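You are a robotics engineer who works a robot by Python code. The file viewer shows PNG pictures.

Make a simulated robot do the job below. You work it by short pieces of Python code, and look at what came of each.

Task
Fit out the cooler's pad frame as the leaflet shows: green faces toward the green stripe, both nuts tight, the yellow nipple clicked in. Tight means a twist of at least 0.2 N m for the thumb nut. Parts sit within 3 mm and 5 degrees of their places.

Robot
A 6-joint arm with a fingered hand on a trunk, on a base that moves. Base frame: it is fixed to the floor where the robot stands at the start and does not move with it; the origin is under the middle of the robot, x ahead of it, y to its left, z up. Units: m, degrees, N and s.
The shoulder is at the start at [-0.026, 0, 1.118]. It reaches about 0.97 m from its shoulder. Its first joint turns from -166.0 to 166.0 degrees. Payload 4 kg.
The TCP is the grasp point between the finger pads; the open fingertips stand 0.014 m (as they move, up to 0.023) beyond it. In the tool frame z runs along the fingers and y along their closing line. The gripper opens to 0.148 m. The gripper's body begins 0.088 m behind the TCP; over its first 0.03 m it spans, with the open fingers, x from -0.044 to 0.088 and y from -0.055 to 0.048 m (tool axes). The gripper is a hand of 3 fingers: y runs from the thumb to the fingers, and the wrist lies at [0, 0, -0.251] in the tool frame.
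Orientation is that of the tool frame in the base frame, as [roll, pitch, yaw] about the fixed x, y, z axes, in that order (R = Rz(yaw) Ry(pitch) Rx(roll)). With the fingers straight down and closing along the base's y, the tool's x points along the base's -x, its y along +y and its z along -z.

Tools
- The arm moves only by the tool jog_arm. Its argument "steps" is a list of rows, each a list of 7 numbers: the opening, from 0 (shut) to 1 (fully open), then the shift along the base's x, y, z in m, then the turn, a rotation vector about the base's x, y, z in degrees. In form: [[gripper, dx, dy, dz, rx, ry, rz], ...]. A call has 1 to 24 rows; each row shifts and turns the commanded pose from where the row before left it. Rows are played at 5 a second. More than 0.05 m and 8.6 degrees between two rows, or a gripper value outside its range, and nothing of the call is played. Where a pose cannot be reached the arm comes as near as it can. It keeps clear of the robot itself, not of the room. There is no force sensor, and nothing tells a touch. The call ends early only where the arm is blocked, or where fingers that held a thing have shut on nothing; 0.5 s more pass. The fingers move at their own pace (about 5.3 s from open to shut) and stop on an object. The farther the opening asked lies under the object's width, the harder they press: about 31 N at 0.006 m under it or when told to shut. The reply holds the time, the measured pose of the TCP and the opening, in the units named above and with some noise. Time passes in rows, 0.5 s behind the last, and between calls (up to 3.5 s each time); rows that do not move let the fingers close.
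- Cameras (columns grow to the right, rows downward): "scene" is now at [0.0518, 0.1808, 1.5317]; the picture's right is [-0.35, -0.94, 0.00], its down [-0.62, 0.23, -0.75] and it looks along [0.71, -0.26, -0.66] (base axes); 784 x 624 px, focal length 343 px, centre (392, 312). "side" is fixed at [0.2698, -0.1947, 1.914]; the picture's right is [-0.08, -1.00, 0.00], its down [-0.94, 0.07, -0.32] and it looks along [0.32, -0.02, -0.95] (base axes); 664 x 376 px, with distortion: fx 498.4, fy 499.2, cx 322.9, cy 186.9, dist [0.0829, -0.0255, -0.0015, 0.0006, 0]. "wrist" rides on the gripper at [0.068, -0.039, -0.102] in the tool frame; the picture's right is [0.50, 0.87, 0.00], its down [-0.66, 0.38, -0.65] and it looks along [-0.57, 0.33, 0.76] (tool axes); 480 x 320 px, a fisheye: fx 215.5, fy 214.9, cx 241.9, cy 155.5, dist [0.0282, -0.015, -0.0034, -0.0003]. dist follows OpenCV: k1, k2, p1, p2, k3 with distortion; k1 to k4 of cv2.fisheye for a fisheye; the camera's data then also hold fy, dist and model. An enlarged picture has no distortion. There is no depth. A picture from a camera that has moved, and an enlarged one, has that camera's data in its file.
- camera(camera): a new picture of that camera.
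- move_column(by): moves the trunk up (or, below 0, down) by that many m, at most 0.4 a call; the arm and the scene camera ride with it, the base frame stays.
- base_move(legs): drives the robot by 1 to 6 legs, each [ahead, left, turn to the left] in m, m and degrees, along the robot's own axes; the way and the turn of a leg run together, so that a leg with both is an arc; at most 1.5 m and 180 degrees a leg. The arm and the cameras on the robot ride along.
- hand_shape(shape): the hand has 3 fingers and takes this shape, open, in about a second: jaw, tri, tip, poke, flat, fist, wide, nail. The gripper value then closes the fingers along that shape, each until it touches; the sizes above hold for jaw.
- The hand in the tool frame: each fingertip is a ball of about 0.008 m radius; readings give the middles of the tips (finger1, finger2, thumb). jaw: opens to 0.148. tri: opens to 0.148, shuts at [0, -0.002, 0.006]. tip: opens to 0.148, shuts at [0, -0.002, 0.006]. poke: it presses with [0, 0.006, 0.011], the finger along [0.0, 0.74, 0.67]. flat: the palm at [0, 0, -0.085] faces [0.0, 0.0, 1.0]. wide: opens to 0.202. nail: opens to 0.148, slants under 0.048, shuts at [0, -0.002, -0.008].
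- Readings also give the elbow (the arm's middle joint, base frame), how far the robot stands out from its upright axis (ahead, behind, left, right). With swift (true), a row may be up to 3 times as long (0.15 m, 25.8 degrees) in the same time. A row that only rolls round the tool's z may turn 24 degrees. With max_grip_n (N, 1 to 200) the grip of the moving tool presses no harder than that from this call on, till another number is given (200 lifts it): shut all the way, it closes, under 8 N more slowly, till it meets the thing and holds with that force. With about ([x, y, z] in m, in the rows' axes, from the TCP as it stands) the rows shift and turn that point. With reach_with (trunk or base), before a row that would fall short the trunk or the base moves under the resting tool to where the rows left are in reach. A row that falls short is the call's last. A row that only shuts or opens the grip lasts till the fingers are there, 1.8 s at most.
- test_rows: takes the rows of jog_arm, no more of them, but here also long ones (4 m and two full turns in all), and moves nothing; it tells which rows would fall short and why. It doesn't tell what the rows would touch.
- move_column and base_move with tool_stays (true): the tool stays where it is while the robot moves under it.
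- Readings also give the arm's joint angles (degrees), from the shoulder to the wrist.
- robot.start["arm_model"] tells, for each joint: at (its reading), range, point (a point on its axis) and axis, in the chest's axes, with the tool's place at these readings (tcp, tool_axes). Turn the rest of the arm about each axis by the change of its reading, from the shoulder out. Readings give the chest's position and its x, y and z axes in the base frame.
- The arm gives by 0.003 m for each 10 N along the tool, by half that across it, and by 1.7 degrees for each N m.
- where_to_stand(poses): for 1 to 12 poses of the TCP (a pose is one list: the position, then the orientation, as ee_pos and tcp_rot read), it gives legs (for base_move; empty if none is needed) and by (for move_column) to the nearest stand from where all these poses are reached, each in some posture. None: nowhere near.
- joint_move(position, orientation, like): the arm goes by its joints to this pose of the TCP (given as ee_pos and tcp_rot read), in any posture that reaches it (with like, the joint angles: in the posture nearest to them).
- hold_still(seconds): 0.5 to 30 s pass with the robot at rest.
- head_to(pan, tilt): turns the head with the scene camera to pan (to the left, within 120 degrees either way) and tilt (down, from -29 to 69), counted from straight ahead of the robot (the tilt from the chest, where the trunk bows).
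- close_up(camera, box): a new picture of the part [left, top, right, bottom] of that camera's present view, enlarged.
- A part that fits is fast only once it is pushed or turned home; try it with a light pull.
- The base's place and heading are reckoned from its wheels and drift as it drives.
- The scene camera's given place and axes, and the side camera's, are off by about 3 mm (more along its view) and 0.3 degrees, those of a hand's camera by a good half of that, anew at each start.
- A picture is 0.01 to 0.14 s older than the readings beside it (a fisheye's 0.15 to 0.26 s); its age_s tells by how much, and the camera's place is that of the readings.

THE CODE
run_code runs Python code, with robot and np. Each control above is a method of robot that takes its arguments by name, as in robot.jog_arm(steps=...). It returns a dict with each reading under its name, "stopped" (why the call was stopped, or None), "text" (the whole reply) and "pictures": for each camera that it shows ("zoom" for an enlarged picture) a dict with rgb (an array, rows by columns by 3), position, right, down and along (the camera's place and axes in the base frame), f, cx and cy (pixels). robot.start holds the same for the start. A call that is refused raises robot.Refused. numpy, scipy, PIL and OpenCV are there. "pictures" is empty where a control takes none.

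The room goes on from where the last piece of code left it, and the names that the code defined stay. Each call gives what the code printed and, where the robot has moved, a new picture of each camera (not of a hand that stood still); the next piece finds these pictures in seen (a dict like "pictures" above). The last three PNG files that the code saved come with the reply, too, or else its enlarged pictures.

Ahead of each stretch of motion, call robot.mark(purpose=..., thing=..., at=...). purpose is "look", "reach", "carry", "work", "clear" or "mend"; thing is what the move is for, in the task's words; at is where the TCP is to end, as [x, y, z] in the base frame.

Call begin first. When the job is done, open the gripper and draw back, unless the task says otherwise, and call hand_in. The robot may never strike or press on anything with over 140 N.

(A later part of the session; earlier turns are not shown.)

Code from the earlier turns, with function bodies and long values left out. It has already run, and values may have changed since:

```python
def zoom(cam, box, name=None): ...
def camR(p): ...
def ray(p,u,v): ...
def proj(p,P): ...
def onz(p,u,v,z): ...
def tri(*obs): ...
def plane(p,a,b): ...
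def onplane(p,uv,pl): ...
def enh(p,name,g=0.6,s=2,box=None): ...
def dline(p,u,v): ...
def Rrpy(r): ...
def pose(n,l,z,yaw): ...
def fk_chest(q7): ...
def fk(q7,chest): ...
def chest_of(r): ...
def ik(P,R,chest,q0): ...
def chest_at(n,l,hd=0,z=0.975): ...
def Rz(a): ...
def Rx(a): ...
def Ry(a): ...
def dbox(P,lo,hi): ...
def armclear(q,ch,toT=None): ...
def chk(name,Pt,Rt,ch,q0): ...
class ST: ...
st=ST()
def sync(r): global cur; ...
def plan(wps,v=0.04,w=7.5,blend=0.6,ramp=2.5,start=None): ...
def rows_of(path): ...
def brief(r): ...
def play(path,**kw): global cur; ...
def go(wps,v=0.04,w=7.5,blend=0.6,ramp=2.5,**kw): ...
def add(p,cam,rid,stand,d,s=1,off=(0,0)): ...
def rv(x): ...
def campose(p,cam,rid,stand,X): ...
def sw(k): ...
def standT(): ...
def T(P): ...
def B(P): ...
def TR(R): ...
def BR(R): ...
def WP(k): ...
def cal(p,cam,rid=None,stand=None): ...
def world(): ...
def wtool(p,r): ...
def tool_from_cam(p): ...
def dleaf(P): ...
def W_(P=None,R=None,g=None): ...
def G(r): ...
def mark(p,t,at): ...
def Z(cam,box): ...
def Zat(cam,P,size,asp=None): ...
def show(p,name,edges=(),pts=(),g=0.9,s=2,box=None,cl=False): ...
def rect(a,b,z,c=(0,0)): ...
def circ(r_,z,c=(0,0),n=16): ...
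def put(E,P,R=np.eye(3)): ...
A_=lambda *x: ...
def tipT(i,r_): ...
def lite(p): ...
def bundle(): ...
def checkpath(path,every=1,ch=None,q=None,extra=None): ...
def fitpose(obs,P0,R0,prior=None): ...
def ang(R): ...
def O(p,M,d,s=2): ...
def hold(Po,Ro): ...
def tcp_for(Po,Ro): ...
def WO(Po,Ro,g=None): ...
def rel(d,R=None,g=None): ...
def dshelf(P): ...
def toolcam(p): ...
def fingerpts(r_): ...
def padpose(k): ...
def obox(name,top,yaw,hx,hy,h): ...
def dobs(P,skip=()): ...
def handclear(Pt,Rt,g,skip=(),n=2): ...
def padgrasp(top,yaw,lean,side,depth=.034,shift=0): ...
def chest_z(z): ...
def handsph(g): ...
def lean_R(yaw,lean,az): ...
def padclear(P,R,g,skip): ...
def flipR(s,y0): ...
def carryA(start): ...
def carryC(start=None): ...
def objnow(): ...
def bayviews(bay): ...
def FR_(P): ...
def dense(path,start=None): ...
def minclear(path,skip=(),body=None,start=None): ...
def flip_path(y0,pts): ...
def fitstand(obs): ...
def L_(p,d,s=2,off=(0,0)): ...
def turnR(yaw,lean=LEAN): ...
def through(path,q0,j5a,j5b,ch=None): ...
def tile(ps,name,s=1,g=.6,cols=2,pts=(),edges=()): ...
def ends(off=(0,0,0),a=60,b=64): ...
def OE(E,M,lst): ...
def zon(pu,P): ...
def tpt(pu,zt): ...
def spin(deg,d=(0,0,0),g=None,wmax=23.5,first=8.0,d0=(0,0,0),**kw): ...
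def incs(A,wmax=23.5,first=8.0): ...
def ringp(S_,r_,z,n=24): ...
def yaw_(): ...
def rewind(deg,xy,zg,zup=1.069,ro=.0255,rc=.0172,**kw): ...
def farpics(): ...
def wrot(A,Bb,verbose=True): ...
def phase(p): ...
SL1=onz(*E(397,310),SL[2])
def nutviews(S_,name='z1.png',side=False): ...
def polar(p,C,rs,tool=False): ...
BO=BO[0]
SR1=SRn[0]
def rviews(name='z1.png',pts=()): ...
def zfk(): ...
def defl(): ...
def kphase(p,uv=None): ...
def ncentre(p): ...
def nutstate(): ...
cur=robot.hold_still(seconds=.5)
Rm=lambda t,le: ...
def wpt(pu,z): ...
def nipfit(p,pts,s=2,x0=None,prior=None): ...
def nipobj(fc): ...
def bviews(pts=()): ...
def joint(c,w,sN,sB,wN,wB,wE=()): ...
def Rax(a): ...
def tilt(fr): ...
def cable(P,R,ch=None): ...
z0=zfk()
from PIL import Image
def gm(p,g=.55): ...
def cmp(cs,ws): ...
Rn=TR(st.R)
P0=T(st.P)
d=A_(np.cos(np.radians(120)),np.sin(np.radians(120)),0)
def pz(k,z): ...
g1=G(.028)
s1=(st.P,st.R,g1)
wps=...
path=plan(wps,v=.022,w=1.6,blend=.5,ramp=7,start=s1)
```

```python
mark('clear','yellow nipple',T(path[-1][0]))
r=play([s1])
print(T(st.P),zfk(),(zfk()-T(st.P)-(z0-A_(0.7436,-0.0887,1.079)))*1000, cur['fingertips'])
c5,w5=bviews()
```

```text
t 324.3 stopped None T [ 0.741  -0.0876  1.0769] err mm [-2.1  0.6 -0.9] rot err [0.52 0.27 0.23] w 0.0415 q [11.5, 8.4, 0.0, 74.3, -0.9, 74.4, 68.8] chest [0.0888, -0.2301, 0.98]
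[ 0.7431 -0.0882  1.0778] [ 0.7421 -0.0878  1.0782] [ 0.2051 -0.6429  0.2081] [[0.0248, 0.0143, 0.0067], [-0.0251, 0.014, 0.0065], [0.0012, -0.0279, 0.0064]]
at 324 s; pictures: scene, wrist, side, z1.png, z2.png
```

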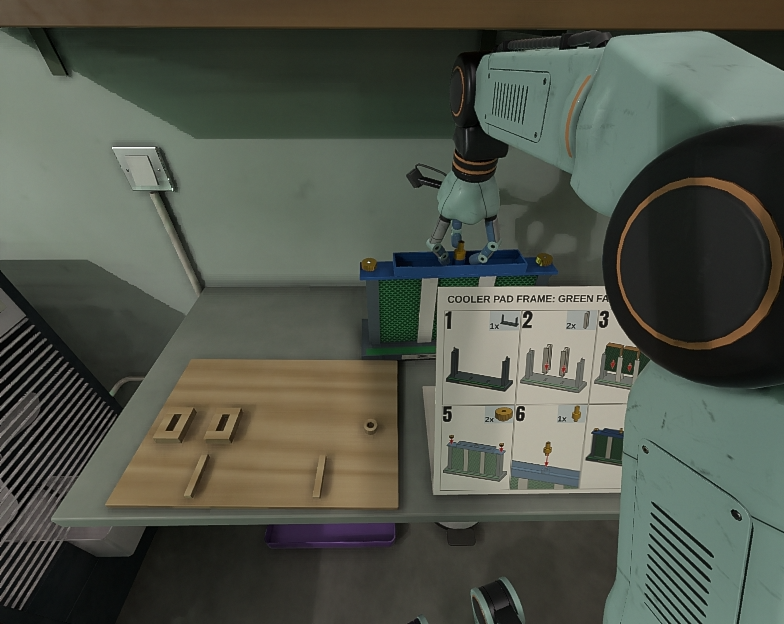

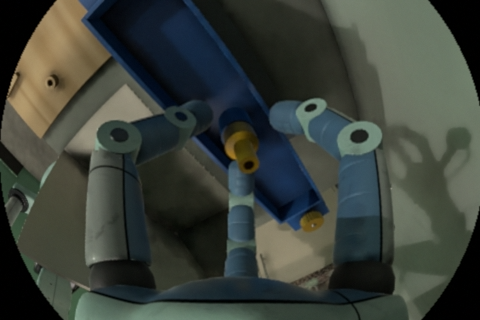

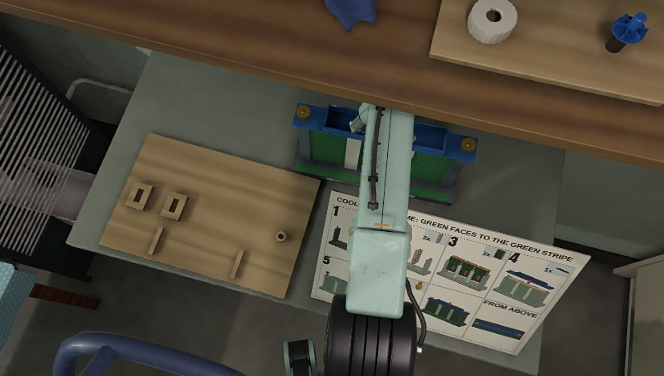

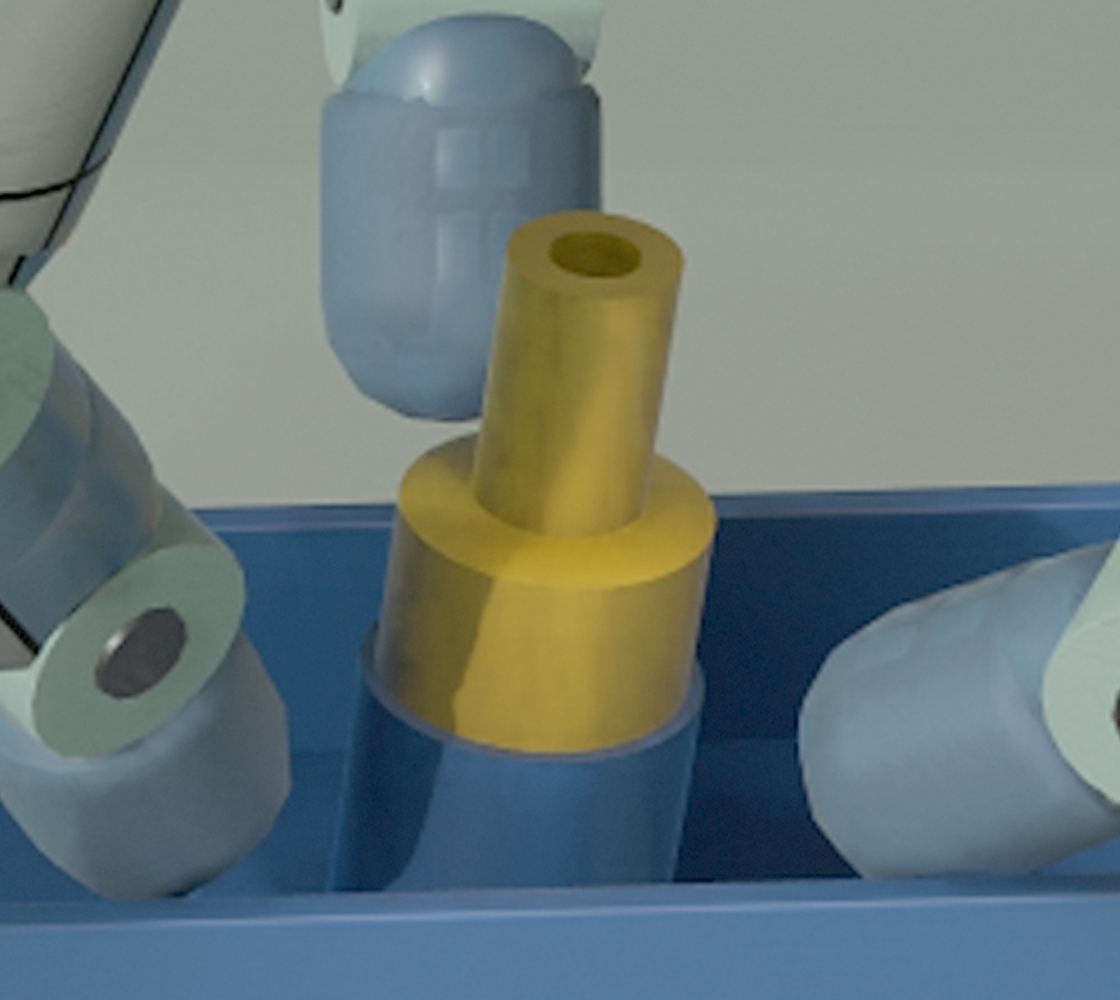

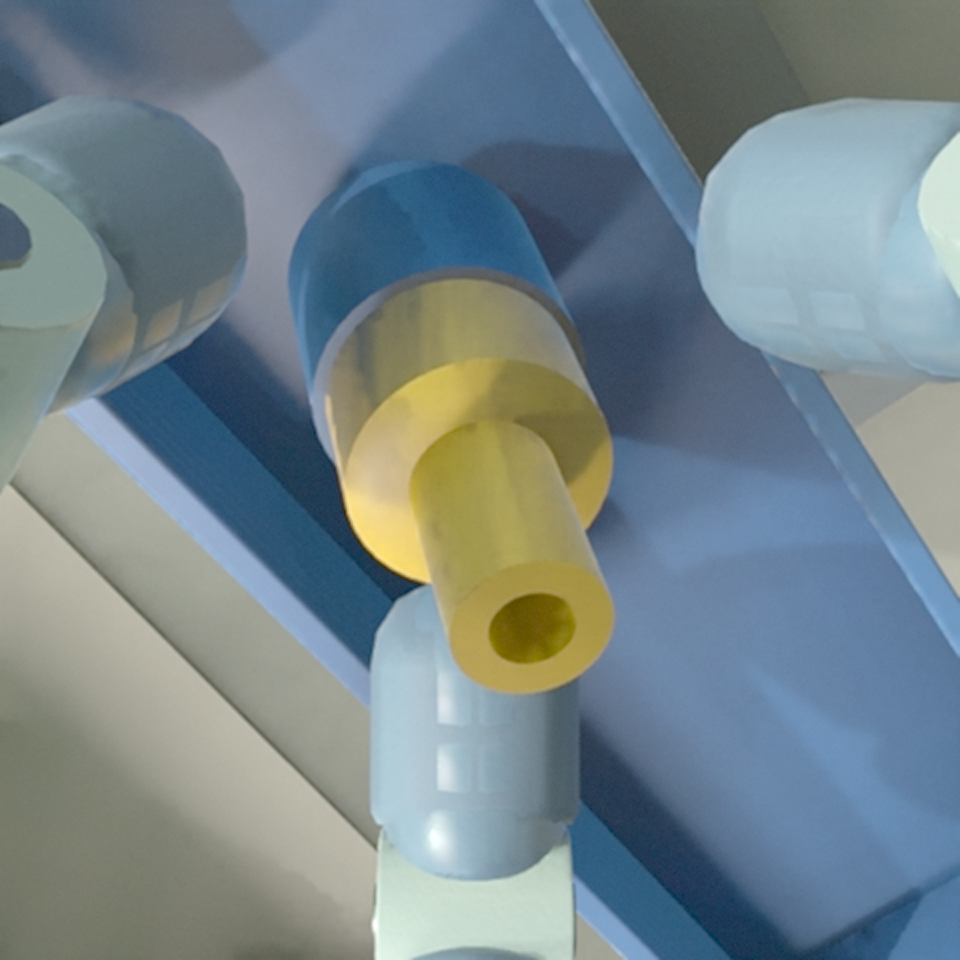

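```python
wps=[W_(pz(.006,1.0845),Ry(-4.5)@Rn,G(.030)),W_(pz(.04,1.088),Ry(-6.5)@Rn,G(.030)),W_(pz(.12,1.088),Ry(-7)@Rn,G(.031)),W_(pz(.27,1.088),Ry(-7)@Rn,G(.058))]
path=plan(wps,v=.022,w=1.6,blend=.5,ramp=7)
assert minclear(path)>.003
mark('clear','yellow nipple',T(path[-1][0]))
r=play(path)
a=Z('scene',[345,225,575,375]);b=Z('side',[275,85,495,215])
show(a,'z1.png',g=.6,s=2);show(b,'z2.png',g=.6,s=2)
```

```text
min clear [((0.0038, 7), 'wN'), ((0.0043, 5), 'collar'), ((0.0044, 6), 'boss'), ((0.0075, 0), 'wF')]
t 329.0 stopped None T [0.6075 0.1465 1.0883] err mm [-0.6  0.9  0.3] rot err [ 0.09 -0.12  0.16] w 0.0981 q [-28.9, 2.8, 0.0, 83.4, -21.8, 72.9, 112.2] chest [0.0888, -0.2301, 0.98]
at 329 s; pictures: scene, wrist, side, z1.png, z2.png
```

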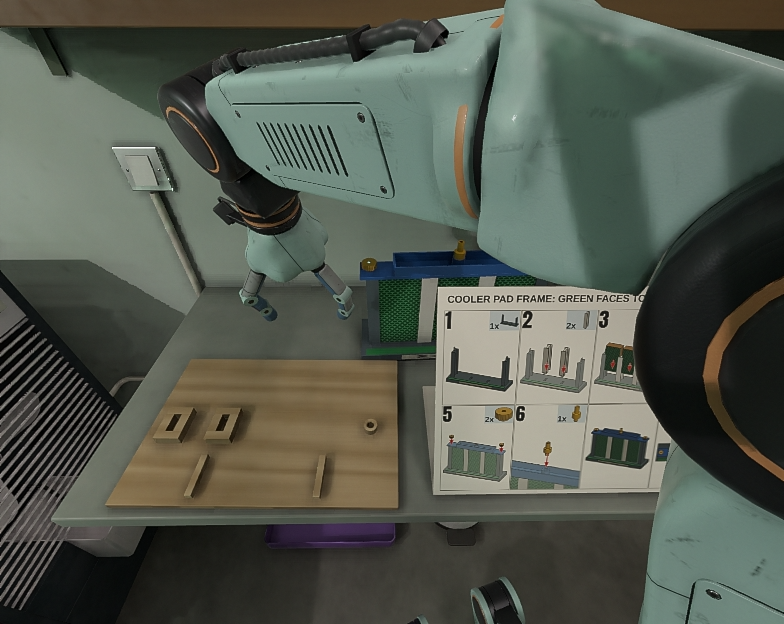

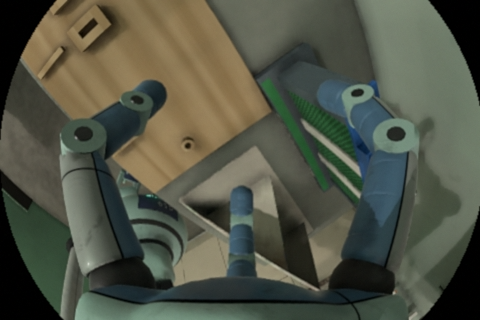

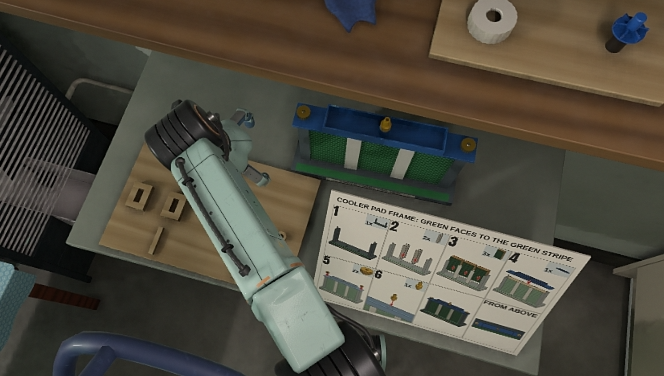

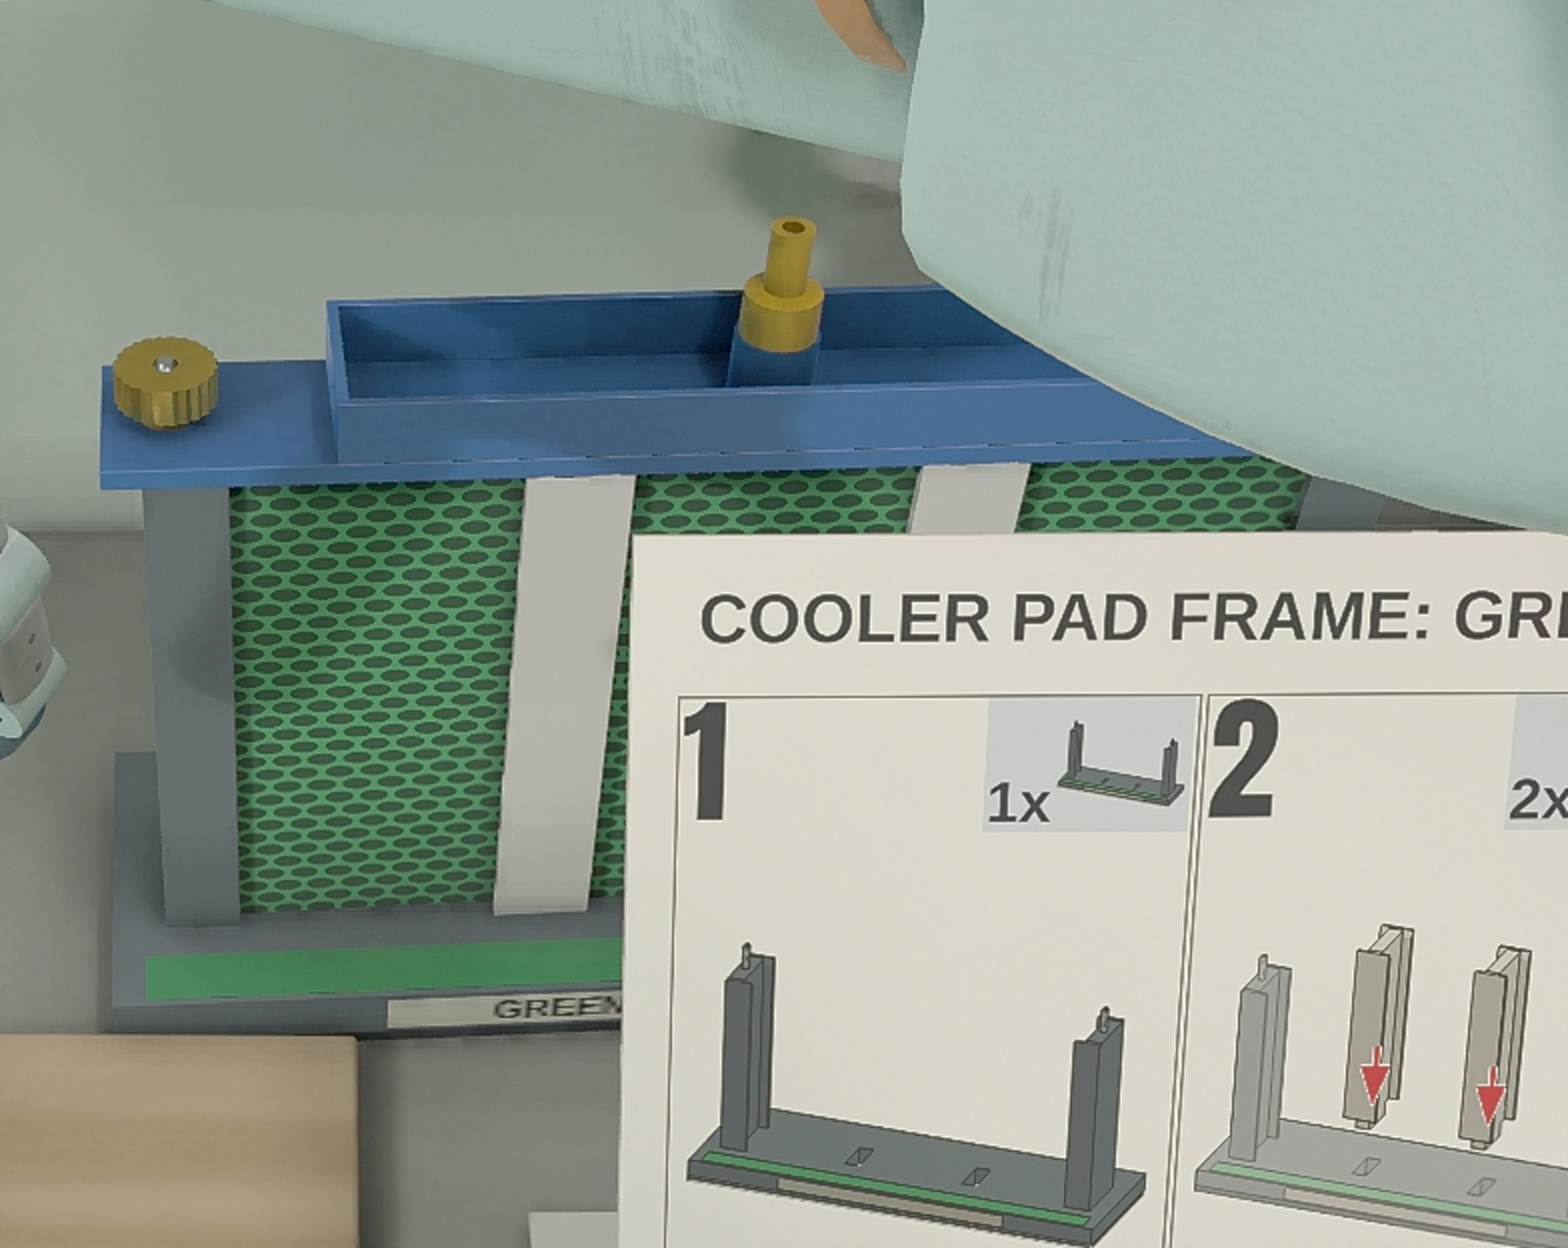

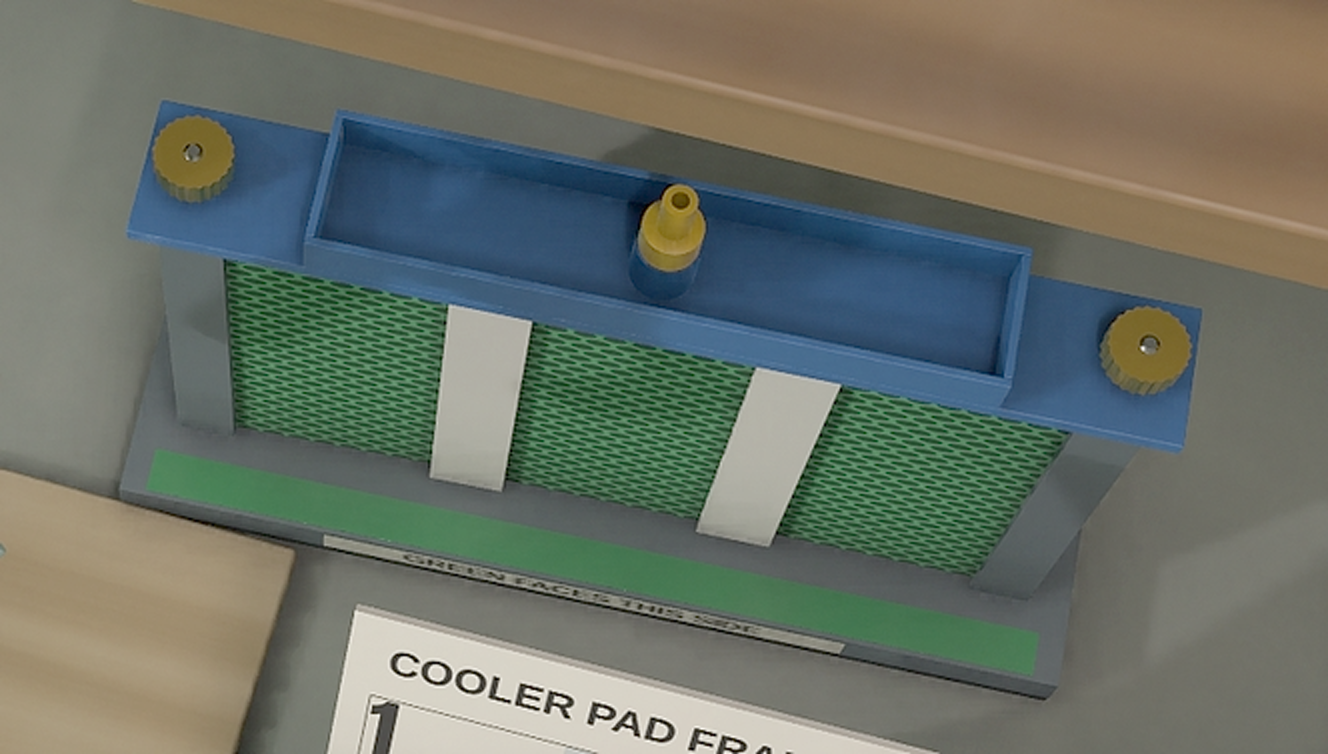

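```python
l=Z('side',[355,235,585,365]);show(l,'z1.png',g=.7,s=2)
now=robot.camera(camera='side')['pictures']['side'];s0=robot.start['pictures']['side']
a=np.vstack([gm(s0,.7),gm(now,.7)]);Image.fromarray(a).resize((a.shape[1]*2,a.shape[0]*2),Image.LANCZOS).save('z2.png')
ps=[Zat('side',A_(SL1[0],SL1[1],1.055),60),Zat('side',A_(SR1[0],SR1[1],1.055),60),Zat('scene',A_(SL1[0],SL1[1],1.055),60),Zat('scene',BO+[0,0,.012],57)]
tile(ps,'z3.png');
```

```text
at 329 s; pictures: z1.png, z2.png, z3.png
```

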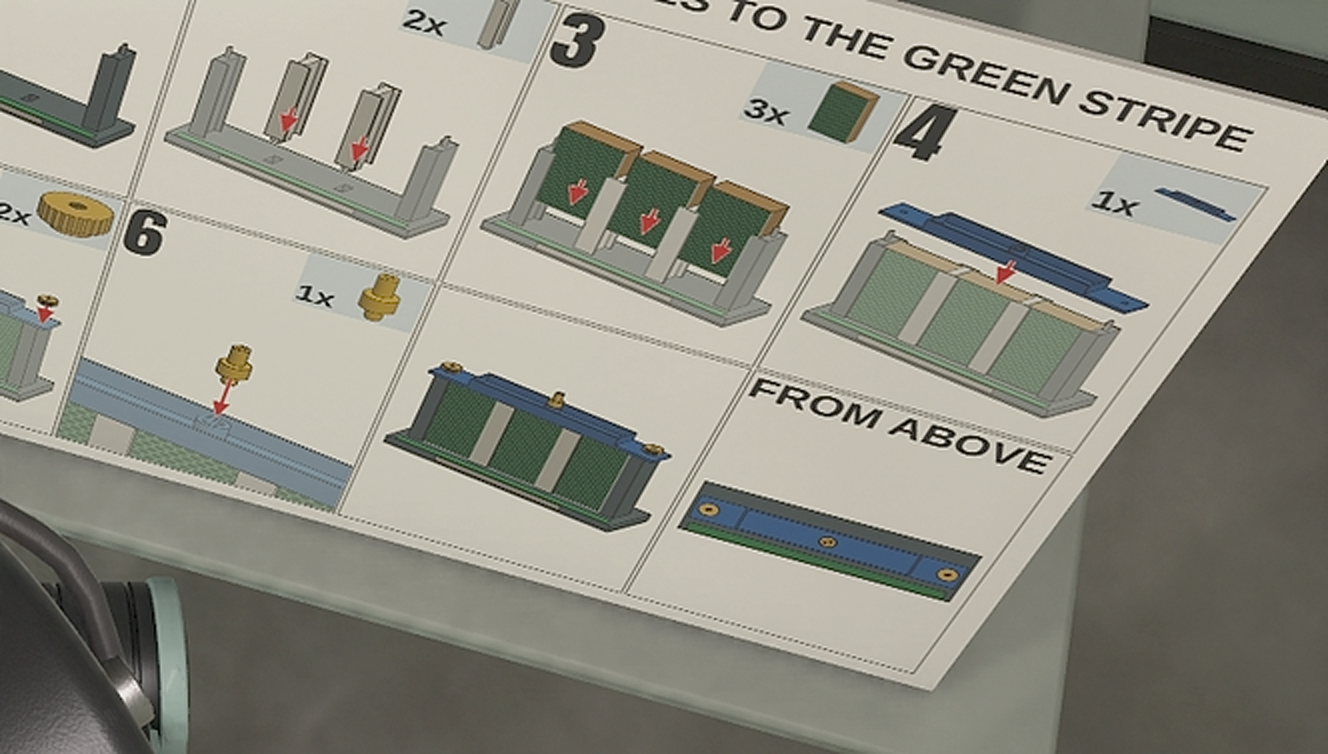

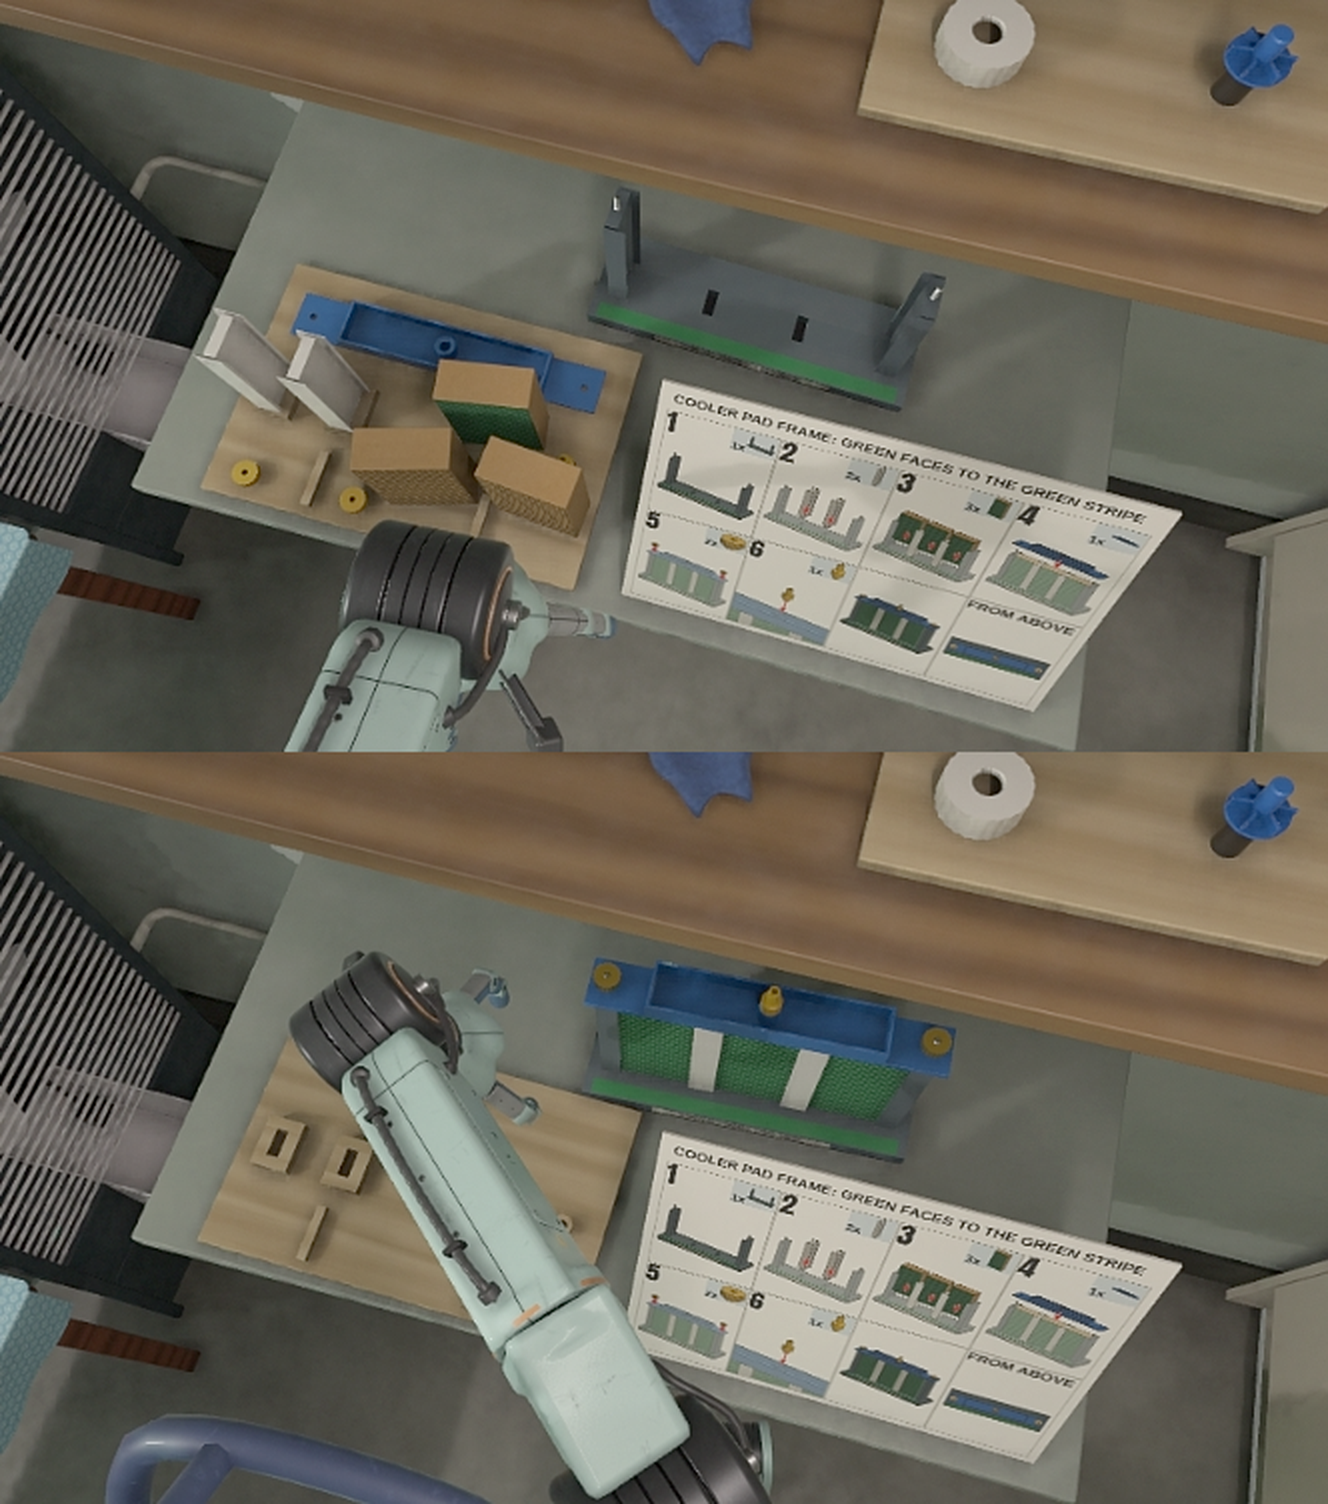

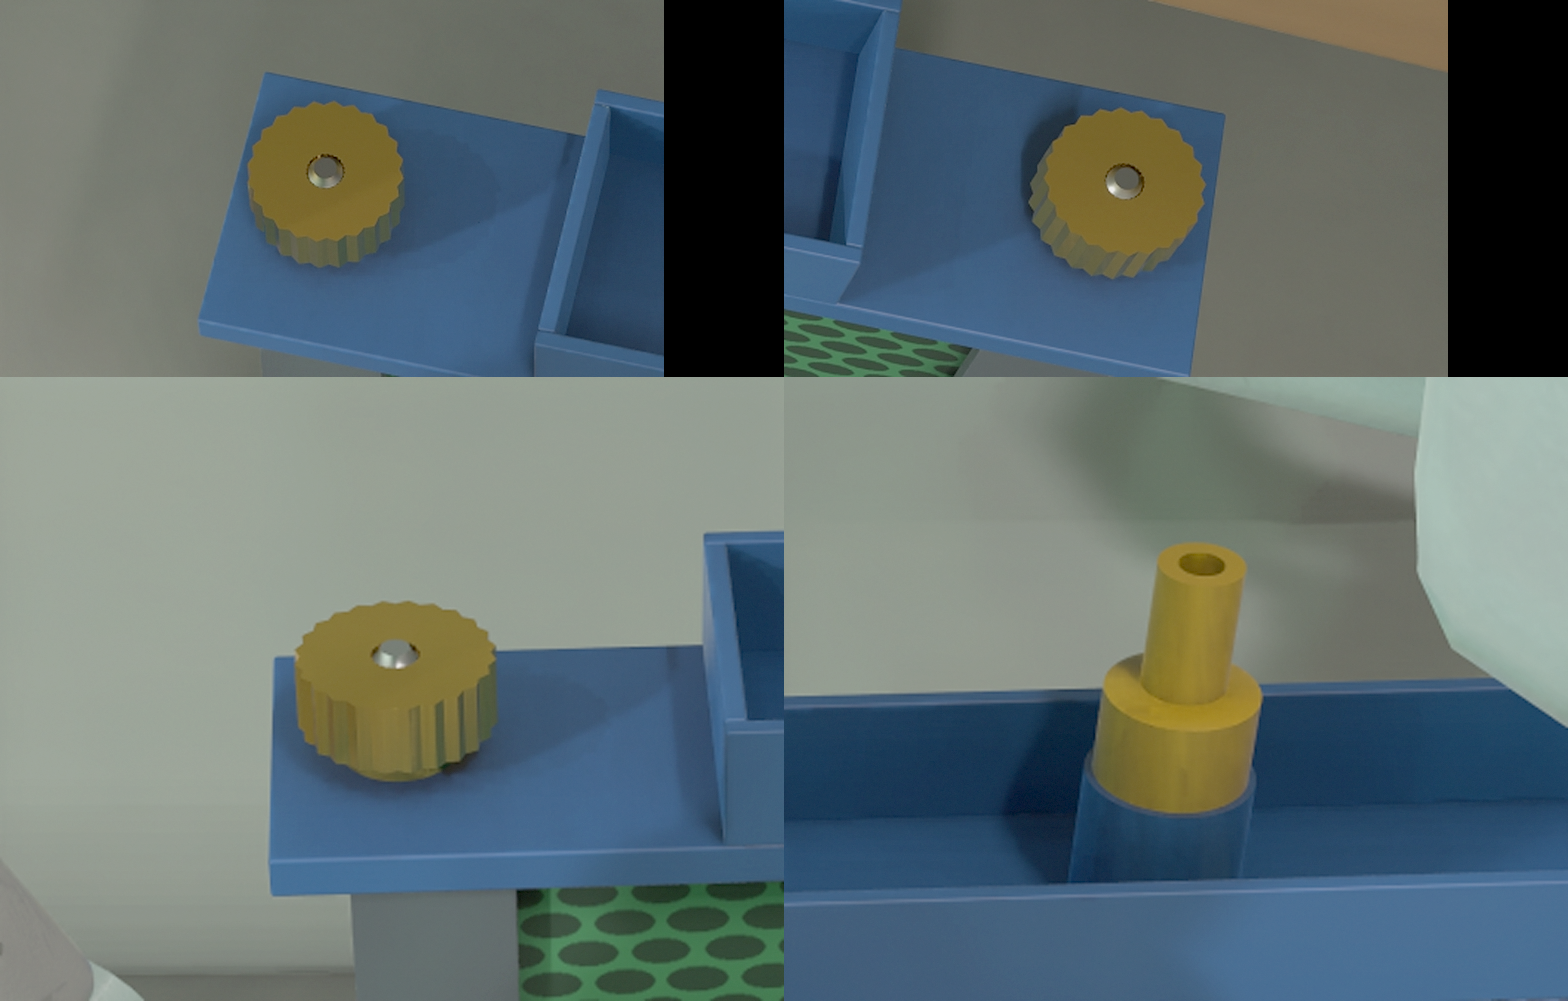

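Request:
hand_in()

```text
Handed in.
```

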